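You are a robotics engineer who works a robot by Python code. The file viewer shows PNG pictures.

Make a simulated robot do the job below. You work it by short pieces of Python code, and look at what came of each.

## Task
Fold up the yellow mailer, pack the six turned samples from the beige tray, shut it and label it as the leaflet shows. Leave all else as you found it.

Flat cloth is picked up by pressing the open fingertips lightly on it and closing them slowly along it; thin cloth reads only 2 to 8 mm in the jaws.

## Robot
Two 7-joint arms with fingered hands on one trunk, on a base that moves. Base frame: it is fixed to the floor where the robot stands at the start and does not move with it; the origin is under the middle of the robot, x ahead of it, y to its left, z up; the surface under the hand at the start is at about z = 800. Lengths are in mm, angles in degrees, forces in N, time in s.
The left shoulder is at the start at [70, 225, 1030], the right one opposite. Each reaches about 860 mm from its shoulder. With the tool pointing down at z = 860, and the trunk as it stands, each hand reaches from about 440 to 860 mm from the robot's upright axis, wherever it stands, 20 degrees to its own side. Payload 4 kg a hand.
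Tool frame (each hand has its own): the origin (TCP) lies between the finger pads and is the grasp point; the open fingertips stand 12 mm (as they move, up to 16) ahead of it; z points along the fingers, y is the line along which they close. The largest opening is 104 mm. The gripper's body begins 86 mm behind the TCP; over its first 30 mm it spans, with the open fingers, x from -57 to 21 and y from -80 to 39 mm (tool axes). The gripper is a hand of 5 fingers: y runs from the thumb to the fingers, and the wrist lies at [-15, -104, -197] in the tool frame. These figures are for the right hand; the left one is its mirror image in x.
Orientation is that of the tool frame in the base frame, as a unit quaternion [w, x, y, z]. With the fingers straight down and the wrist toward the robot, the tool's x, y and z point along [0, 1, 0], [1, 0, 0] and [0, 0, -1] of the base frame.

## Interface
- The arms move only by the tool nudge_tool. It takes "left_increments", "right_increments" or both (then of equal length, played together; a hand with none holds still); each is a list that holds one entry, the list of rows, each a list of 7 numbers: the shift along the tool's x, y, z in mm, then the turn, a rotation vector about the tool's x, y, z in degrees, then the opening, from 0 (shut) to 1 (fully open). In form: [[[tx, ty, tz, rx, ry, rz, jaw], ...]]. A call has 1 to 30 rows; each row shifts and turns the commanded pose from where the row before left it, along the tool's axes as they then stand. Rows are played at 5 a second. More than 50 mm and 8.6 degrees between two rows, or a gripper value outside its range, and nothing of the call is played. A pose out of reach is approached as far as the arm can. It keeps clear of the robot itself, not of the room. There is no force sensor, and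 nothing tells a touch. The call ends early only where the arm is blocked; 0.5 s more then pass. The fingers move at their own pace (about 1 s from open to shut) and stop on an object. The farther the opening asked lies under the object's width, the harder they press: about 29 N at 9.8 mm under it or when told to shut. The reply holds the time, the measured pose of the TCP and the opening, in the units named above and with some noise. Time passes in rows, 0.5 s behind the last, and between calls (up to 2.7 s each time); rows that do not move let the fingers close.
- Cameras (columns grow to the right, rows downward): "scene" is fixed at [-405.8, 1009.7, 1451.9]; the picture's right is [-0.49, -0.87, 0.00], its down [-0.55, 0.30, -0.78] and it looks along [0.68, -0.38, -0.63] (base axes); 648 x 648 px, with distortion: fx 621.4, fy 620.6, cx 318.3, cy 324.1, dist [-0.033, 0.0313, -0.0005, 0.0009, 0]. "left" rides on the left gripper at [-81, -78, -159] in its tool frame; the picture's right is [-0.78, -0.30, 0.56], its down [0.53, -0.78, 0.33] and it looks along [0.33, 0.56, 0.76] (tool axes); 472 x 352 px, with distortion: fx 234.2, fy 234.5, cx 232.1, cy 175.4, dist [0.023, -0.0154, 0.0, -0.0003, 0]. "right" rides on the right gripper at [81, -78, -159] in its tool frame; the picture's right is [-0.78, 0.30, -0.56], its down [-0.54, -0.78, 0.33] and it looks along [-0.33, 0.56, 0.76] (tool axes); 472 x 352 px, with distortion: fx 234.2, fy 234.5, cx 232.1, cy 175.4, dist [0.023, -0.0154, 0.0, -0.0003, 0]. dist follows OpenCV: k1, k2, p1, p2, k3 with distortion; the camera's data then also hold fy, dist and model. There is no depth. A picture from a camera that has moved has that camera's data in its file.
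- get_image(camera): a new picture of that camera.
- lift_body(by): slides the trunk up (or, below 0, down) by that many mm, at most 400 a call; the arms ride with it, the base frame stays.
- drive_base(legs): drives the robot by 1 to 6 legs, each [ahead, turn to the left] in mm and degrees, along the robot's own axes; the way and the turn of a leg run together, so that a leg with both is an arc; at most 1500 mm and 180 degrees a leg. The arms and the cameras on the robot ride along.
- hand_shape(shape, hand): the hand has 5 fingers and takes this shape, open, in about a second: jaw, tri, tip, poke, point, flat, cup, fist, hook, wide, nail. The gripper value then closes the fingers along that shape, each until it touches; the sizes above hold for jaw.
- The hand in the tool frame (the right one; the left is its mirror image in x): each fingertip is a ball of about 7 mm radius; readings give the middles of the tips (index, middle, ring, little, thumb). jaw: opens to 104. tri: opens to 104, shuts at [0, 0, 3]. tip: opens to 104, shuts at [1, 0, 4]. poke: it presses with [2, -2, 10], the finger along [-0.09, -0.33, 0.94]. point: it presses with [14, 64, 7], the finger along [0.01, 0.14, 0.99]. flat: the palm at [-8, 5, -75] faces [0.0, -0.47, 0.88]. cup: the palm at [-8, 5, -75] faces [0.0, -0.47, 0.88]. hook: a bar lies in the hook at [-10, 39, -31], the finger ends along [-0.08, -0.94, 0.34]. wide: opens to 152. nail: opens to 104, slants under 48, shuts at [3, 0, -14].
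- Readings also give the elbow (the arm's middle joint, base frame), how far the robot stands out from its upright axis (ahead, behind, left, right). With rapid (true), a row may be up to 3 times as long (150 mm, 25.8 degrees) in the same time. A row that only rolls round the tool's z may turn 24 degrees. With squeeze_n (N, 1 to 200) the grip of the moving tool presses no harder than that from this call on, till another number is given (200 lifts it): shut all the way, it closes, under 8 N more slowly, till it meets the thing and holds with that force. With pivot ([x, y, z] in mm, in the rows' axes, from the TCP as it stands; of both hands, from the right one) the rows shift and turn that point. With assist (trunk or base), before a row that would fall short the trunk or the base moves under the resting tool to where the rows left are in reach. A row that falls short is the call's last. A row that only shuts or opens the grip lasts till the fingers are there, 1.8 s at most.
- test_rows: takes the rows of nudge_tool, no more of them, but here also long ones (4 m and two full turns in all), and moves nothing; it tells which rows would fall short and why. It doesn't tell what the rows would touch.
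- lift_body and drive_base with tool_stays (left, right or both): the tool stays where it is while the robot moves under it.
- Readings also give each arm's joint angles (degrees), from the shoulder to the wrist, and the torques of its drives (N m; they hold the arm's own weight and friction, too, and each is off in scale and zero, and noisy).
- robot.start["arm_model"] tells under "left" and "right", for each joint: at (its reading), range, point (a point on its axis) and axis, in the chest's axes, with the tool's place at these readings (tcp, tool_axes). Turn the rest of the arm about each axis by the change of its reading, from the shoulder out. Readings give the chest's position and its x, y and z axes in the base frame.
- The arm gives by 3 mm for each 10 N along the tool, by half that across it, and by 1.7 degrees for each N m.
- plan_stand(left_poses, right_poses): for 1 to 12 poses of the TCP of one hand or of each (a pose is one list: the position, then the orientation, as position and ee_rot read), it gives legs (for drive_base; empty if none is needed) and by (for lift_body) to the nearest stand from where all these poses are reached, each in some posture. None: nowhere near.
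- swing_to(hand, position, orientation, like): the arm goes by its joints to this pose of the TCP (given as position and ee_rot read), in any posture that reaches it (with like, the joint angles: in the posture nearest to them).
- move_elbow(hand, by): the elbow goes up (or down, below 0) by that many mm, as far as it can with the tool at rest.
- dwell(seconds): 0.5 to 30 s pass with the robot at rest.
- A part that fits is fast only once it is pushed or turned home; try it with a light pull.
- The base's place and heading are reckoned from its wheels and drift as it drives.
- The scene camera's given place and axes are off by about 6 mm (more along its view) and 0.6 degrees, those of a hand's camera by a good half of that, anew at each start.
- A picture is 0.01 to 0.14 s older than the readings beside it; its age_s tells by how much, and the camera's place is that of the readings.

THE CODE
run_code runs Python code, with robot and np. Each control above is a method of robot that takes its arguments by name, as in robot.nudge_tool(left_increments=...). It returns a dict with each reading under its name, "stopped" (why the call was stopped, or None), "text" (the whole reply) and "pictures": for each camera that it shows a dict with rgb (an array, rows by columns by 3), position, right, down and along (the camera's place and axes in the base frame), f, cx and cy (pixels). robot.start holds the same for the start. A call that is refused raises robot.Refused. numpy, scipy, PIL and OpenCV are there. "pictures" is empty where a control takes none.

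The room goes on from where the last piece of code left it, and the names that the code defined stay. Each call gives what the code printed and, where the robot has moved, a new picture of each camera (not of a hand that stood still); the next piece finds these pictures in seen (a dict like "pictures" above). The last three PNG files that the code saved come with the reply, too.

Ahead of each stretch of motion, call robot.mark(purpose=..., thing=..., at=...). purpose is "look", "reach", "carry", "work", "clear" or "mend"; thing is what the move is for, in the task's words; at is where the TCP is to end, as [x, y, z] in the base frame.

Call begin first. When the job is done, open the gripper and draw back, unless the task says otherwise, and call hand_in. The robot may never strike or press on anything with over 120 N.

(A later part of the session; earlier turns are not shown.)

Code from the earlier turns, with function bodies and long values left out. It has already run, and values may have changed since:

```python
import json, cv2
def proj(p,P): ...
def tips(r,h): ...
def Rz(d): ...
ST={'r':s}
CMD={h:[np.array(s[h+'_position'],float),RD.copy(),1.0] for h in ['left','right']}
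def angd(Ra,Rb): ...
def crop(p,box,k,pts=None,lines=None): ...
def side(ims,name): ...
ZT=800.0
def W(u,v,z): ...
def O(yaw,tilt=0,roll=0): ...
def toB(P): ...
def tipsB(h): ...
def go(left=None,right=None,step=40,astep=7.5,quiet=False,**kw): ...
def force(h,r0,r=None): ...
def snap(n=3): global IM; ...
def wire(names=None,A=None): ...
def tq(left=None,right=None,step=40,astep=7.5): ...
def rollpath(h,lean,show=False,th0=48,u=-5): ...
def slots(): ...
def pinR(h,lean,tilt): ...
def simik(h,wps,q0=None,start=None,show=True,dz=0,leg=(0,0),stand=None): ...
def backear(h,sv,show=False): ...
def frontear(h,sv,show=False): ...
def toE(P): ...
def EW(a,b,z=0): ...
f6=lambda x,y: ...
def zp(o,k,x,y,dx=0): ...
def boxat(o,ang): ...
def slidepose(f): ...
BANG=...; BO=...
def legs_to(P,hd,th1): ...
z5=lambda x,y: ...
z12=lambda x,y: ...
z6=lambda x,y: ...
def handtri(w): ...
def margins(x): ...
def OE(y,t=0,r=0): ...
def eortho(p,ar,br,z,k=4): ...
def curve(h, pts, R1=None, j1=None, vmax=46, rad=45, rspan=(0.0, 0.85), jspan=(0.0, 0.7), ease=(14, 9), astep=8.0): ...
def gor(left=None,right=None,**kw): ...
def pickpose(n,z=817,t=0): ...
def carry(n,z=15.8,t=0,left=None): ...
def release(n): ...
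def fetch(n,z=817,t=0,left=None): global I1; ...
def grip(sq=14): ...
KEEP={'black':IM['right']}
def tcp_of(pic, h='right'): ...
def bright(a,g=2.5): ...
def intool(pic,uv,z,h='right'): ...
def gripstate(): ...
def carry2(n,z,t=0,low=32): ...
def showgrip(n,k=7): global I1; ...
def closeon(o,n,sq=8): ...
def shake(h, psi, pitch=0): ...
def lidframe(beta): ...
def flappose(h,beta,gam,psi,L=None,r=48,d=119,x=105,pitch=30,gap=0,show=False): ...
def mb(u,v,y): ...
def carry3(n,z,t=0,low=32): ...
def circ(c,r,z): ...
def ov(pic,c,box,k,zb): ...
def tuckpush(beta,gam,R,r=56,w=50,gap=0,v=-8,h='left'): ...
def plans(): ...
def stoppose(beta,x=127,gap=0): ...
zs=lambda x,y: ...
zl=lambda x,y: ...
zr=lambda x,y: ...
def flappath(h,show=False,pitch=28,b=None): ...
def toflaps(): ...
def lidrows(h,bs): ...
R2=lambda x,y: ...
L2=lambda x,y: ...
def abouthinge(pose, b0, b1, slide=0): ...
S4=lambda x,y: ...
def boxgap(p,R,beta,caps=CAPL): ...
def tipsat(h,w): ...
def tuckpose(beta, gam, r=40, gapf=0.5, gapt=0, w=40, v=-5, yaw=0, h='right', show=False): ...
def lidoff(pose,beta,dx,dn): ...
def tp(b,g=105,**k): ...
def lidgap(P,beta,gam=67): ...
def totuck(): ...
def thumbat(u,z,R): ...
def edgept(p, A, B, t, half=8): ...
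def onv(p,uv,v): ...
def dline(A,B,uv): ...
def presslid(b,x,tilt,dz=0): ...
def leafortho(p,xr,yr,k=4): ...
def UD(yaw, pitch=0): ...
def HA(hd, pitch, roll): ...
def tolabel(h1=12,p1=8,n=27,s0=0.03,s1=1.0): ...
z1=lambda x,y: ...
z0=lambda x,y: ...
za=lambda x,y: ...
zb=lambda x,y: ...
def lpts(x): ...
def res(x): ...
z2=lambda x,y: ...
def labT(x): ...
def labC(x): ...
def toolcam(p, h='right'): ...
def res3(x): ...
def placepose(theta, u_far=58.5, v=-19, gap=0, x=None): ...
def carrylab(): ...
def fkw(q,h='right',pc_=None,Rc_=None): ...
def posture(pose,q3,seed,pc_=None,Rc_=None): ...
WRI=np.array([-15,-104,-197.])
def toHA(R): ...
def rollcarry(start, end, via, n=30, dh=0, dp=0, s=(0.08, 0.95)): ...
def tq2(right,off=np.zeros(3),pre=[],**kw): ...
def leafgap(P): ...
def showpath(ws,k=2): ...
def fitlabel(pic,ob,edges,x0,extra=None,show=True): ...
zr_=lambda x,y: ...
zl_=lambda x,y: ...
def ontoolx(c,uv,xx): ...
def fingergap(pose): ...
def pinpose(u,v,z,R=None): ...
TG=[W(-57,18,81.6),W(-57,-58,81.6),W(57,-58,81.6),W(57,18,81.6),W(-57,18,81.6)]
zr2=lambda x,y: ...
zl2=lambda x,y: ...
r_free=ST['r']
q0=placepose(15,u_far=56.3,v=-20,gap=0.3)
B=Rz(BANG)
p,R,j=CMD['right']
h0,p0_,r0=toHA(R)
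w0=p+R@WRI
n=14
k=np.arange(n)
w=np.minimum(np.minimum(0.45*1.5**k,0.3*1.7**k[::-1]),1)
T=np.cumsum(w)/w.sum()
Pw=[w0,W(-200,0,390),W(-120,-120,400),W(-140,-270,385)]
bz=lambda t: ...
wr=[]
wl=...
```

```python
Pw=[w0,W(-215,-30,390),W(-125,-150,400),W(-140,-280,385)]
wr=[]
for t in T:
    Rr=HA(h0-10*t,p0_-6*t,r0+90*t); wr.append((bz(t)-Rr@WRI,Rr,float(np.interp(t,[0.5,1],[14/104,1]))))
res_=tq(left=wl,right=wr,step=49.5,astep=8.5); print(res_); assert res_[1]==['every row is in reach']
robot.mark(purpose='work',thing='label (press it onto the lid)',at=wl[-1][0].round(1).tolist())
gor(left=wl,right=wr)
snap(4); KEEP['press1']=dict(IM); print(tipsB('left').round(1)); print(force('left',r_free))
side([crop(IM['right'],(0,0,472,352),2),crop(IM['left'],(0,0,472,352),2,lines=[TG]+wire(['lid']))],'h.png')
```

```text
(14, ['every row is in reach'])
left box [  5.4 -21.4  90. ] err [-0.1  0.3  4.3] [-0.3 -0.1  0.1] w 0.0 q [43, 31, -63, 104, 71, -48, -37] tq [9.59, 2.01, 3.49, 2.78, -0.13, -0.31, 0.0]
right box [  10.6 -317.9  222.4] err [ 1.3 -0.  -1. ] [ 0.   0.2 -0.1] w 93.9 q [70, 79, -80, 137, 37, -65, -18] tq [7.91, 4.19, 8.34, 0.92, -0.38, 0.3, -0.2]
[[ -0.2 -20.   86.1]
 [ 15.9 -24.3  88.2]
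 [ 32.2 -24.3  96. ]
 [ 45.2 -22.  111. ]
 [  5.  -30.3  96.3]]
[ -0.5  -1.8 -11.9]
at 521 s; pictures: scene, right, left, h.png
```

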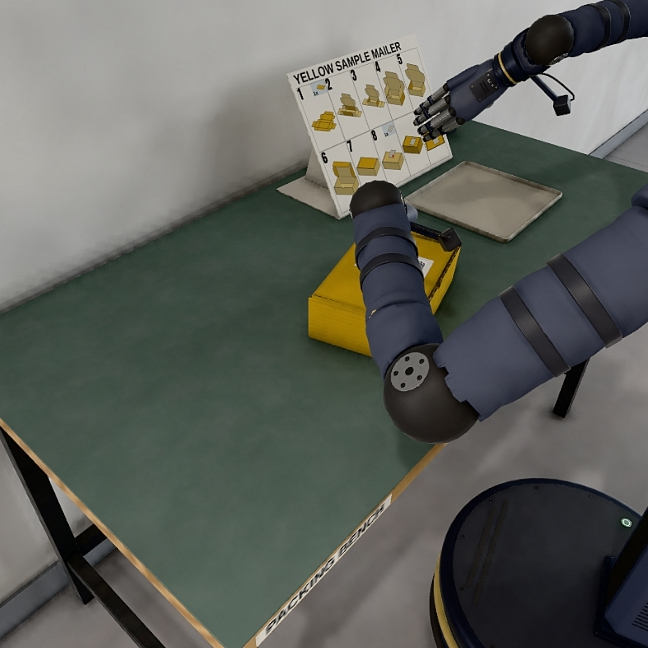

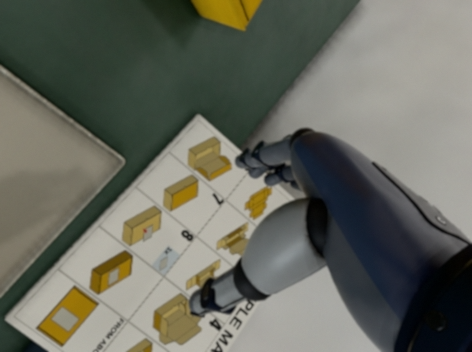

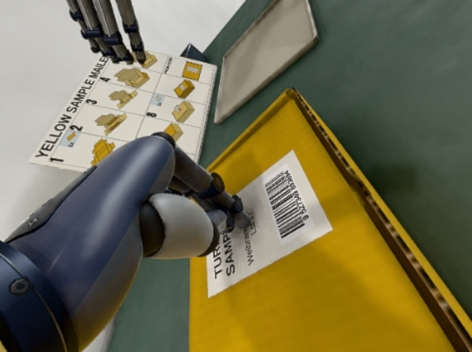

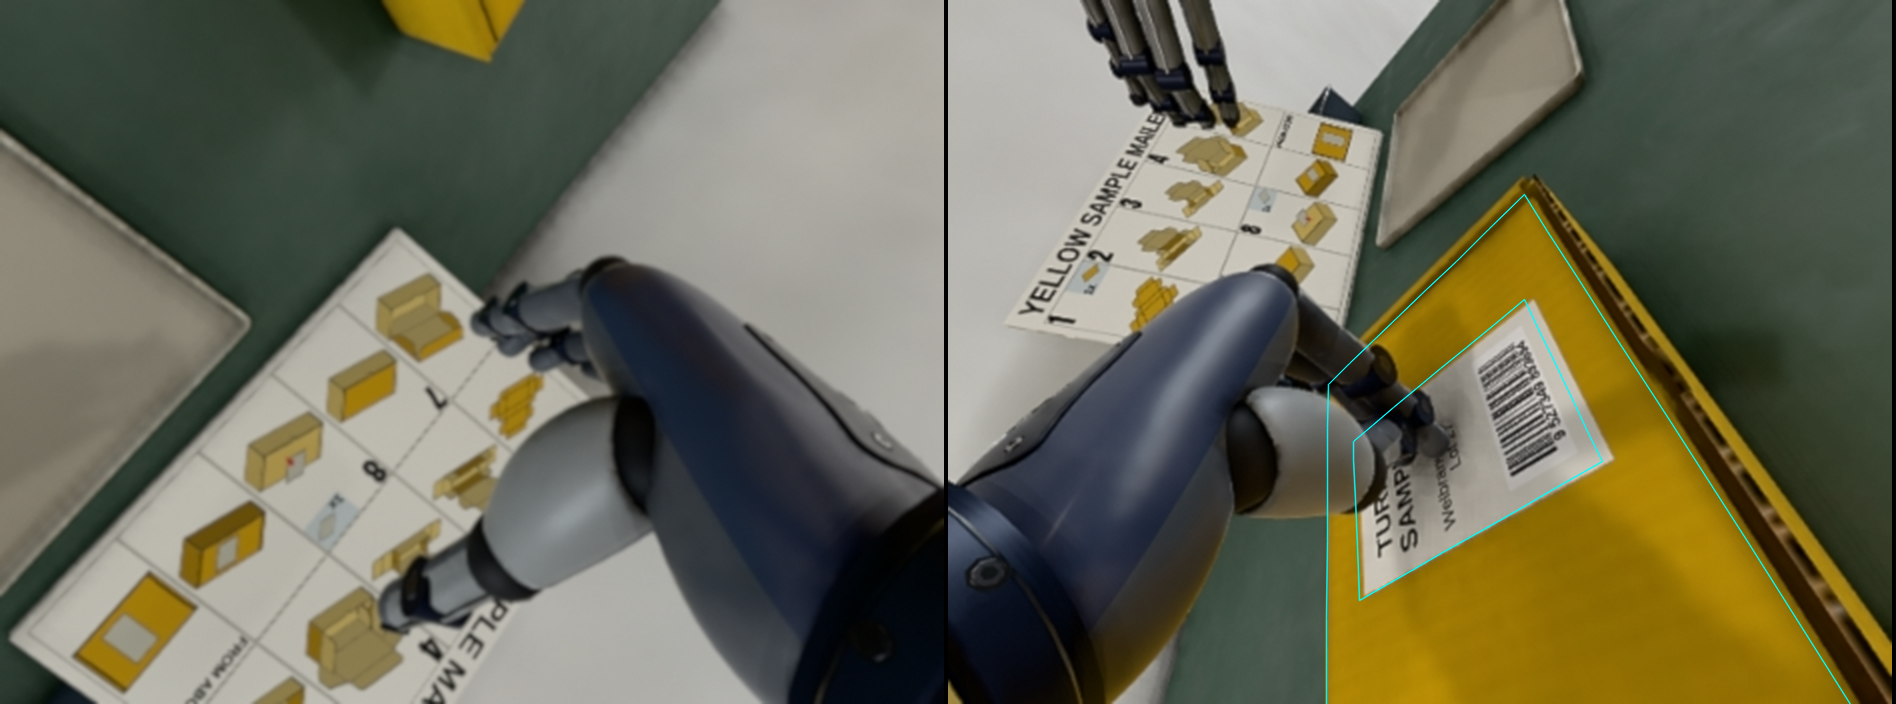

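```python
def lidview(p,z=81.2,k=5): 
    U,V=np.meshgrid(np.arange(95,-100,-1/k),np.arange(60,-140,-1/k),indexing='ij')
    P=(np.c_[U.ravel(),V.ravel(),np.full(U.size,z)]@Rz(BANG).T)+[BO[0],BO[1],ZT]; uv=proj(p,P).astype(np.float32)
    return cv2.remap(p['rgb'],uv[:,0].reshape(U.shape),uv[:,1].reshape(U.shape),cv2.INTER_CUBIC)
wl=[pinpose(u,-20,z) for u,z in [(0,84),(-2,85.2),(-5,85.2),(-8,85.2)]]
robot.mark(purpose='work',thing='label (smooth it onto the lid)',at=pinpose(-45,-20,85)[0].round(1).tolist())
go(left=wl)
snap(4); KEEP['press2']=dict(IM); print(tipsB('left').round(1)); print(force('left',r_free))
side([lidview(KEEP['press1']['left'],80,4.5),lidview(IM['left'],80,4.5)],'h.png')
```

```text
left box [ -1.9 -22.6  90.2] err [ 0.6 -0.9  0.8] [ 0.   0.1 -0.1] w 0.0 q [43, 32, -63, 106, 70, -49, -35] tq [10.46, 2.05, 5.35, 4.68, 0.36, 0.49, 0.1]
[[ -7.6 -21.1  86.3]
 [  8.6 -25.5  88.3]
 [ 24.9 -25.5  96.1]
 [ 37.9 -23.4 111.1]
 [ -2.3 -31.4  96.5]]
[-1.8 -0.8 -6. ]
at 530 s; pictures: scene, left, h.png
```

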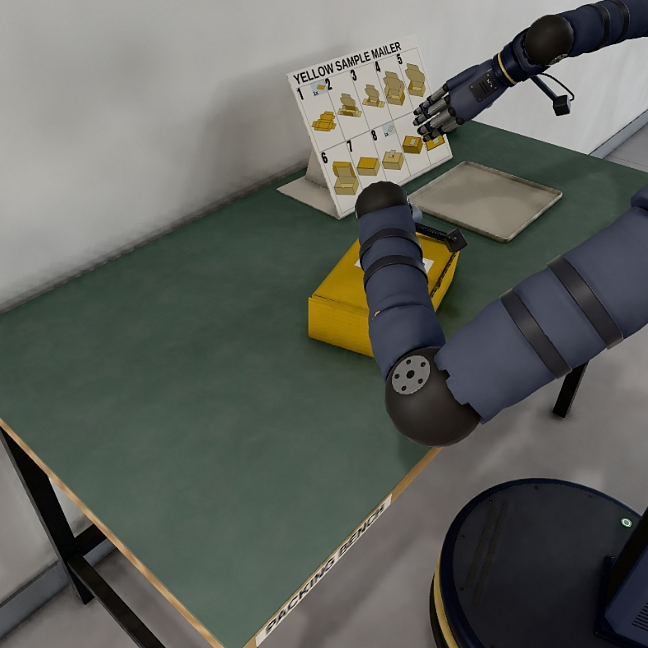

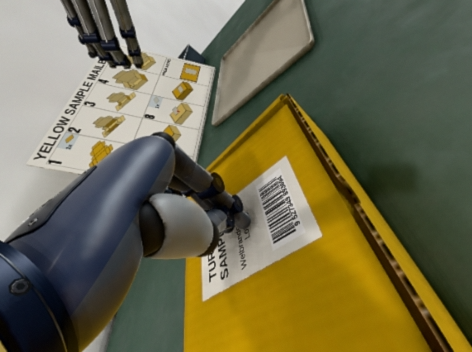

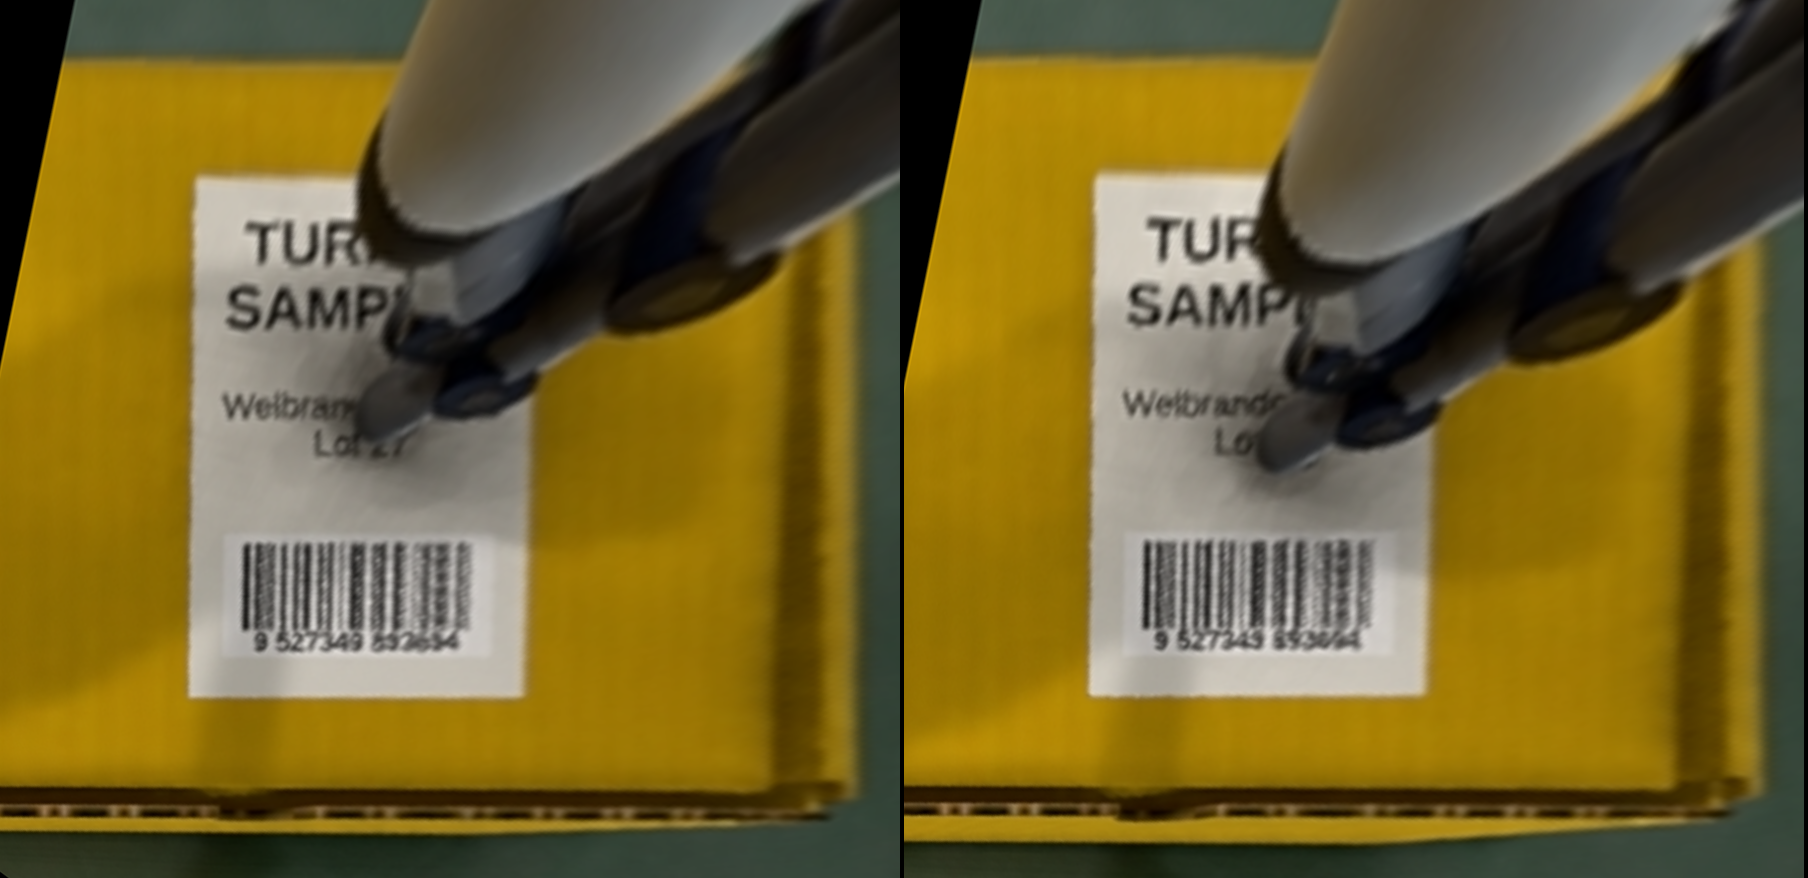

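```python
wl=[pinpose(u,-20,z) for u,z in [(-15,84.8),(-26,84.2),(-37,83.6),(-45,83.2),(-47,82),(-47,81),(-47,81)]]
robot.mark(purpose='work',thing='label (smooth it onto the lid)',at=wl[-1][0].round(1).tolist())
go(left=wl); print(force('left',r_free),tipsB('left')[0].round(1))
wl=curve('left',[W(-40,-10,150),W(-40,190,225)],O(-72,8,0),1.0,vmax=40,rad=50,ease=(8,10),jspan=(0.35,0.9),rspan=(0.2,0.95))
res_=tq(left=wl,step=49.5,astep=8.5); print(res_); assert res_[1]==['every row is in reach']
robot.mark(purpose='clear',thing='labelled mailer',at=wl[-1][0].round(1).tolist())
gor(left=wl)
snap(6); KEEP['end']=dict(IM)
side([crop(IM['left'],(172,20,472,330),3,lines=wire(['lid'])),crop(IM['scene'],(270,90,580,400),3)],'h.png')
```

```text
left box [-39.3 -22.6  88.4] err [ 2.2 -0.9  3.2] [-0.2 -0.2  0.1] w 0.0 q [39, 34, -64, 113, 63, -48, -30] tq [6.88, 3.09, 2.28, 2.9, 0.45, -0.65, 0.02]
[ -3.5  -1.6 -14. ] [-44.9 -21.2  84.5]
(11, ['every row is in reach'])
left box [-39.4 188.7 225.6] err [ 0.6 -1.3  0.6] [ 0.2 -0.   0.2] w 97.1 q [43, 69, -42, 126, 96, -59, -24] tq [9.09, 6.54, 7.64, 1.66, 0.34, 1.14, 0.09]
at 547 s; pictures: scene, left, h.png
```

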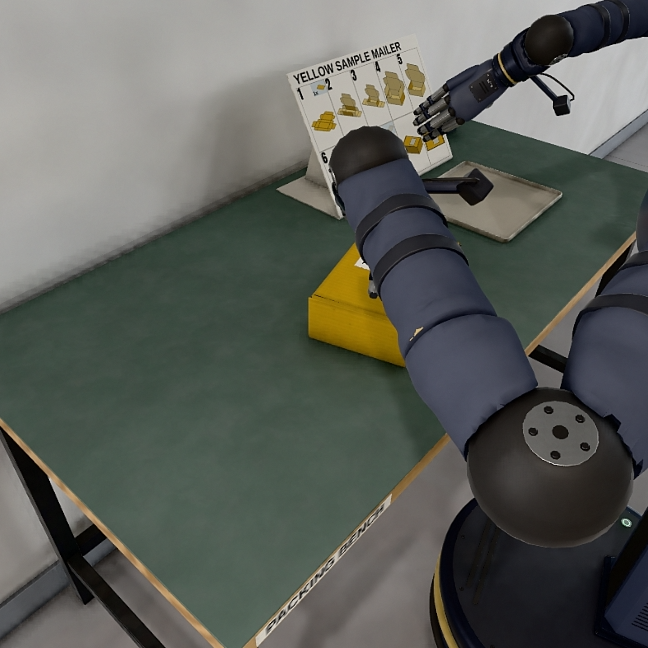

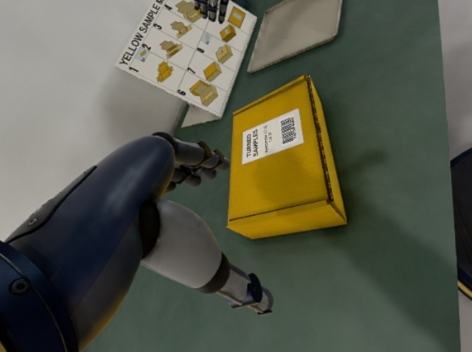

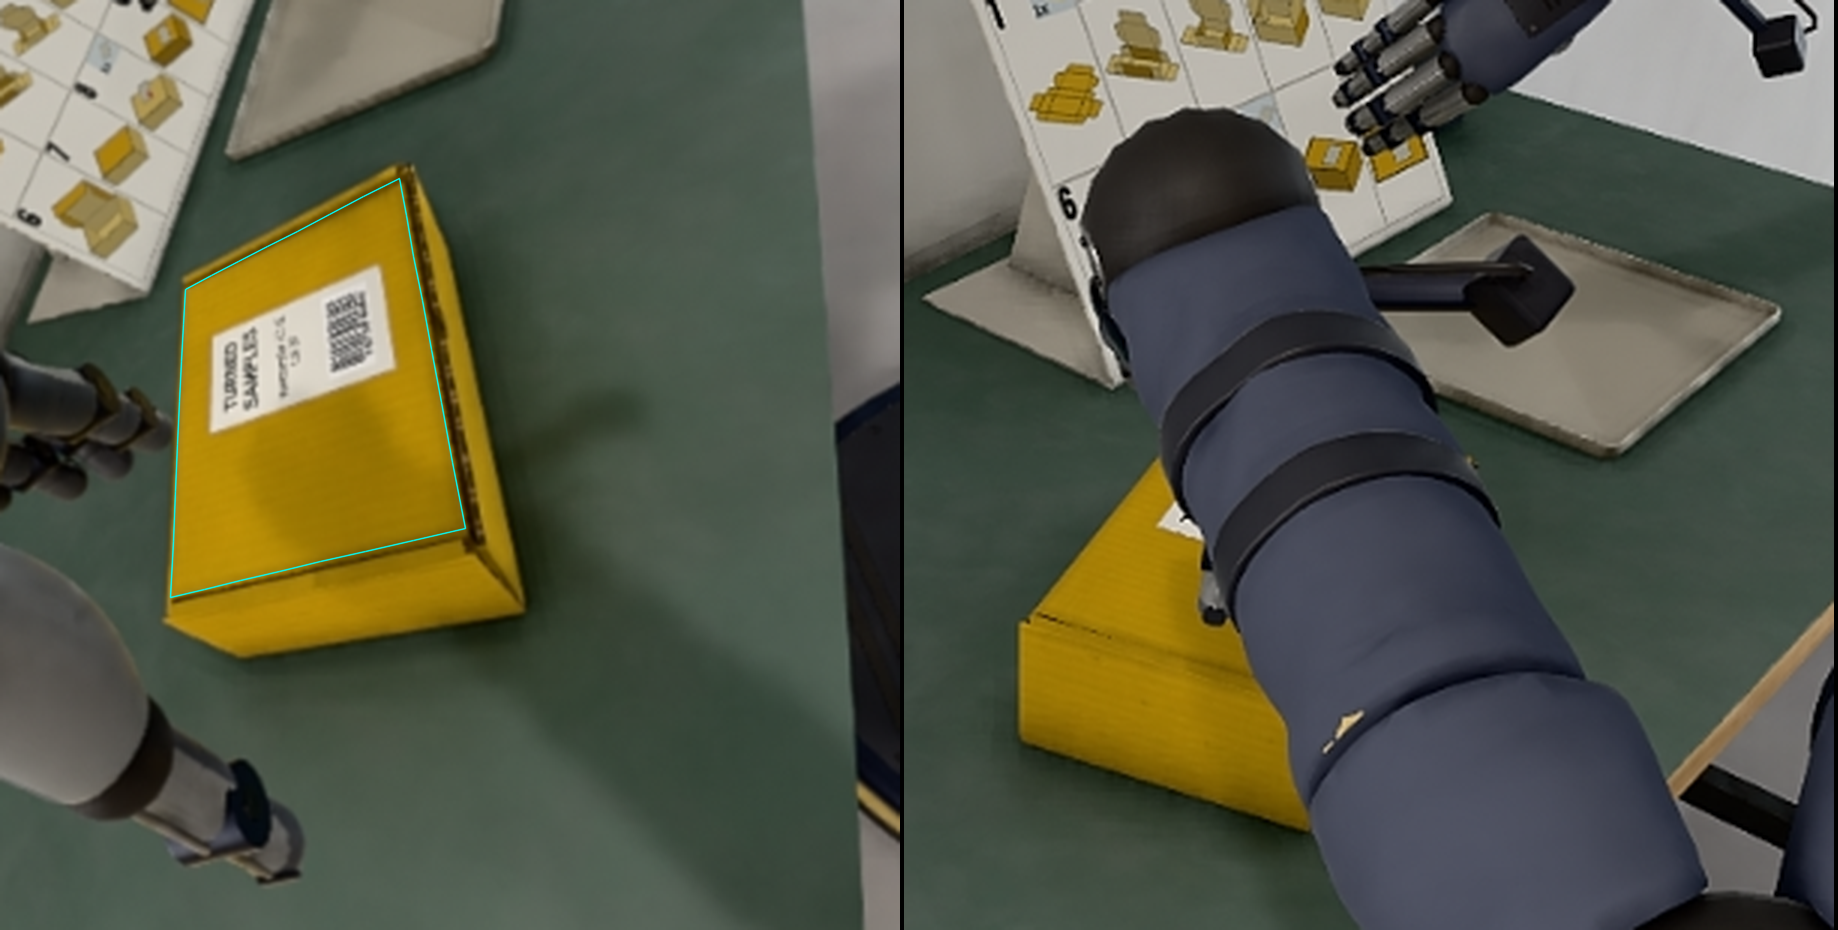

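```python
snap(8)
k=3.2; U,V=np.meshgrid(np.arange(105,-110,-1/k),np.arange(150,-150,-1/k),indexing='ij')
P=(np.c_[U.ravel(),V.ravel(),np.full(U.size,81.)]@Rz(BANG).T)+[BO[0],BO[1],ZT]; uv=proj(IM['left'],P).astype(np.float32)
a=cv2.remap(IM['left']['rgb'],uv[:,0].reshape(U.shape),uv[:,1].reshape(U.shape),cv2.INTER_CUBIC)
m=((a[...,2]>120)&(np.abs(U)<75)&(np.abs(V)<100)).astype(np.uint8); m=cv2.morphologyEx(m,cv2.MORPH_CLOSE,np.ones((15,15),np.uint8))
c=max(cv2.findContours(m,cv2.RETR_EXTERNAL,cv2.CHAIN_APPROX_NONE)[0],key=cv2.contourArea); (cx,cy),(w_,h_),an=cv2.minAreaRect(c)
print('label middle u,v',round(105-cy/k,1),round(150-cx/k,1),'size',round(w_/k),round(h_/k),'angle',round(an,1))
b=leafortho(KEEP['leaf2'],(325,425),(28,100),9.5)
side([a,b],'h.png')
side([crop(robot.start['pictures']['scene'],(250,20,648,400),2.3),crop(IM['scene'],(250,20,648,400),2.3)],'s.png')
print(ST['r']['left_gripper_width'],ST['r']['right_gripper_width'],tipsB('left').round().tolist(),min(leafgap(t) for t in tips(ST['r'],'right')))
```

```text
label middle u,v -1.7 -18.8 size 77 116 angle 0.9
97.1 97.7 [[-26.0, 131.0, 230.0], [-10.0, 137.0, 229.0], [5.0, 144.0, 234.0], [18.0, 153.0, 252.0], [-58.0, 245.0, 216.0]] 204.93333742493044
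at 562 s; pictures: h.png, s.png
```

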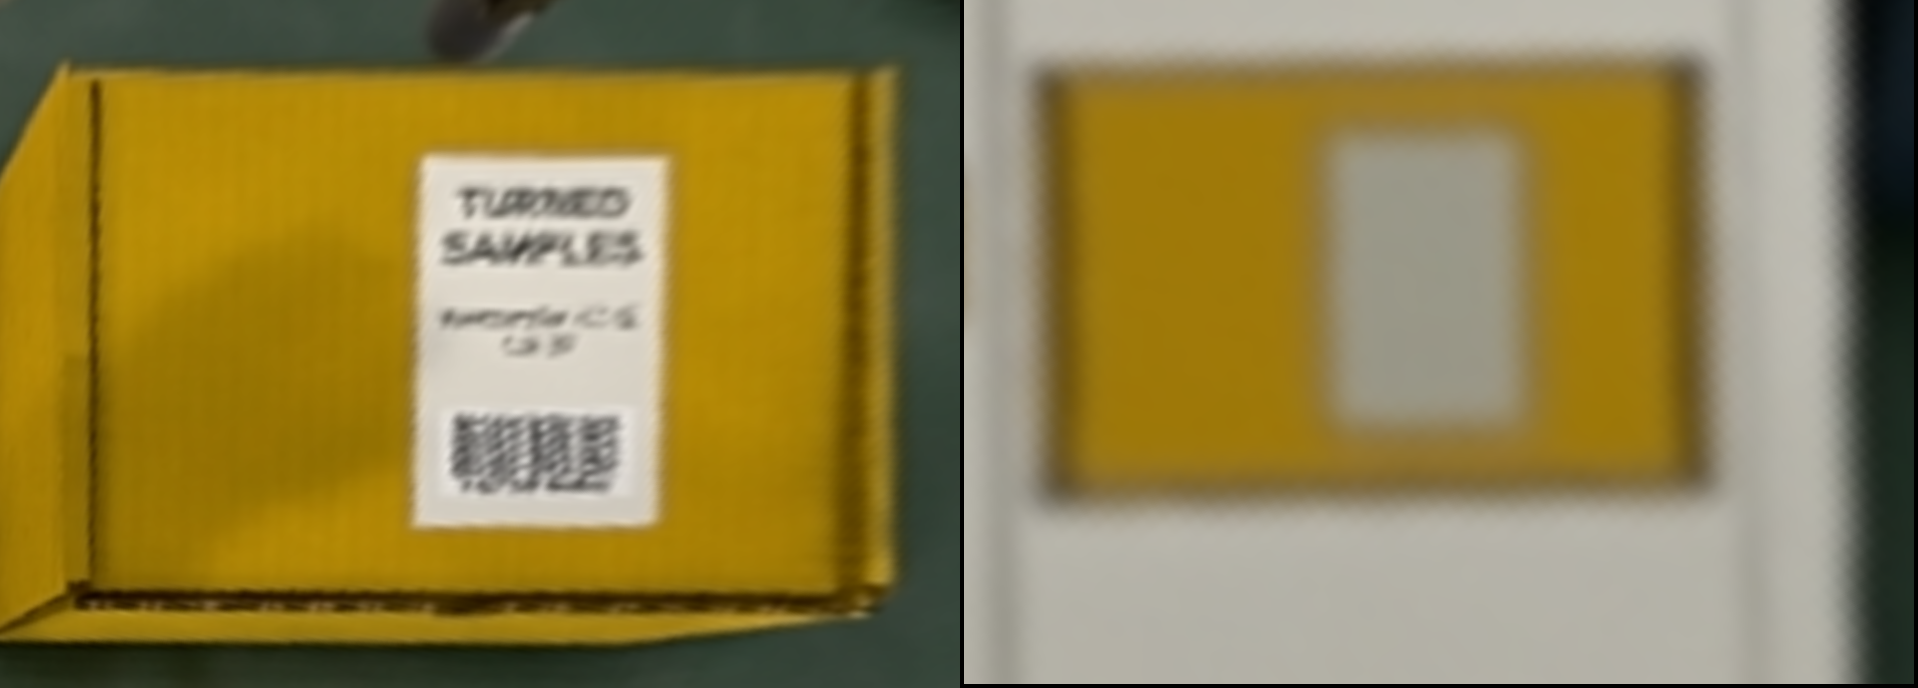

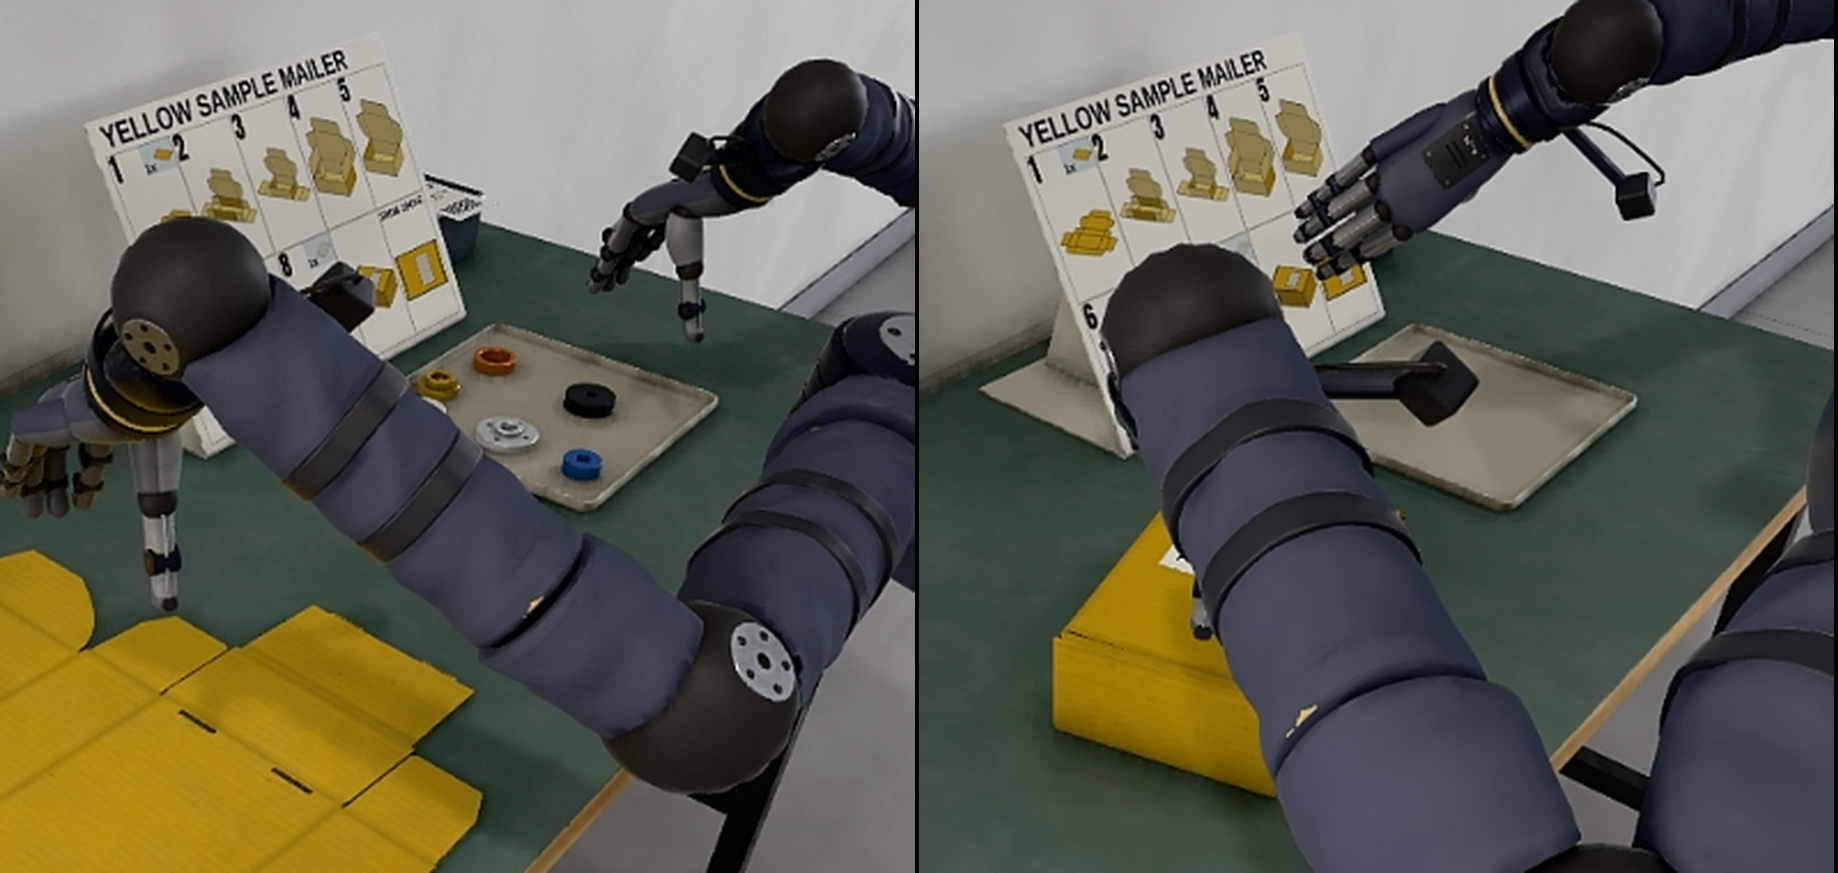

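Request:
hand_in()

```text
Handed in.
```

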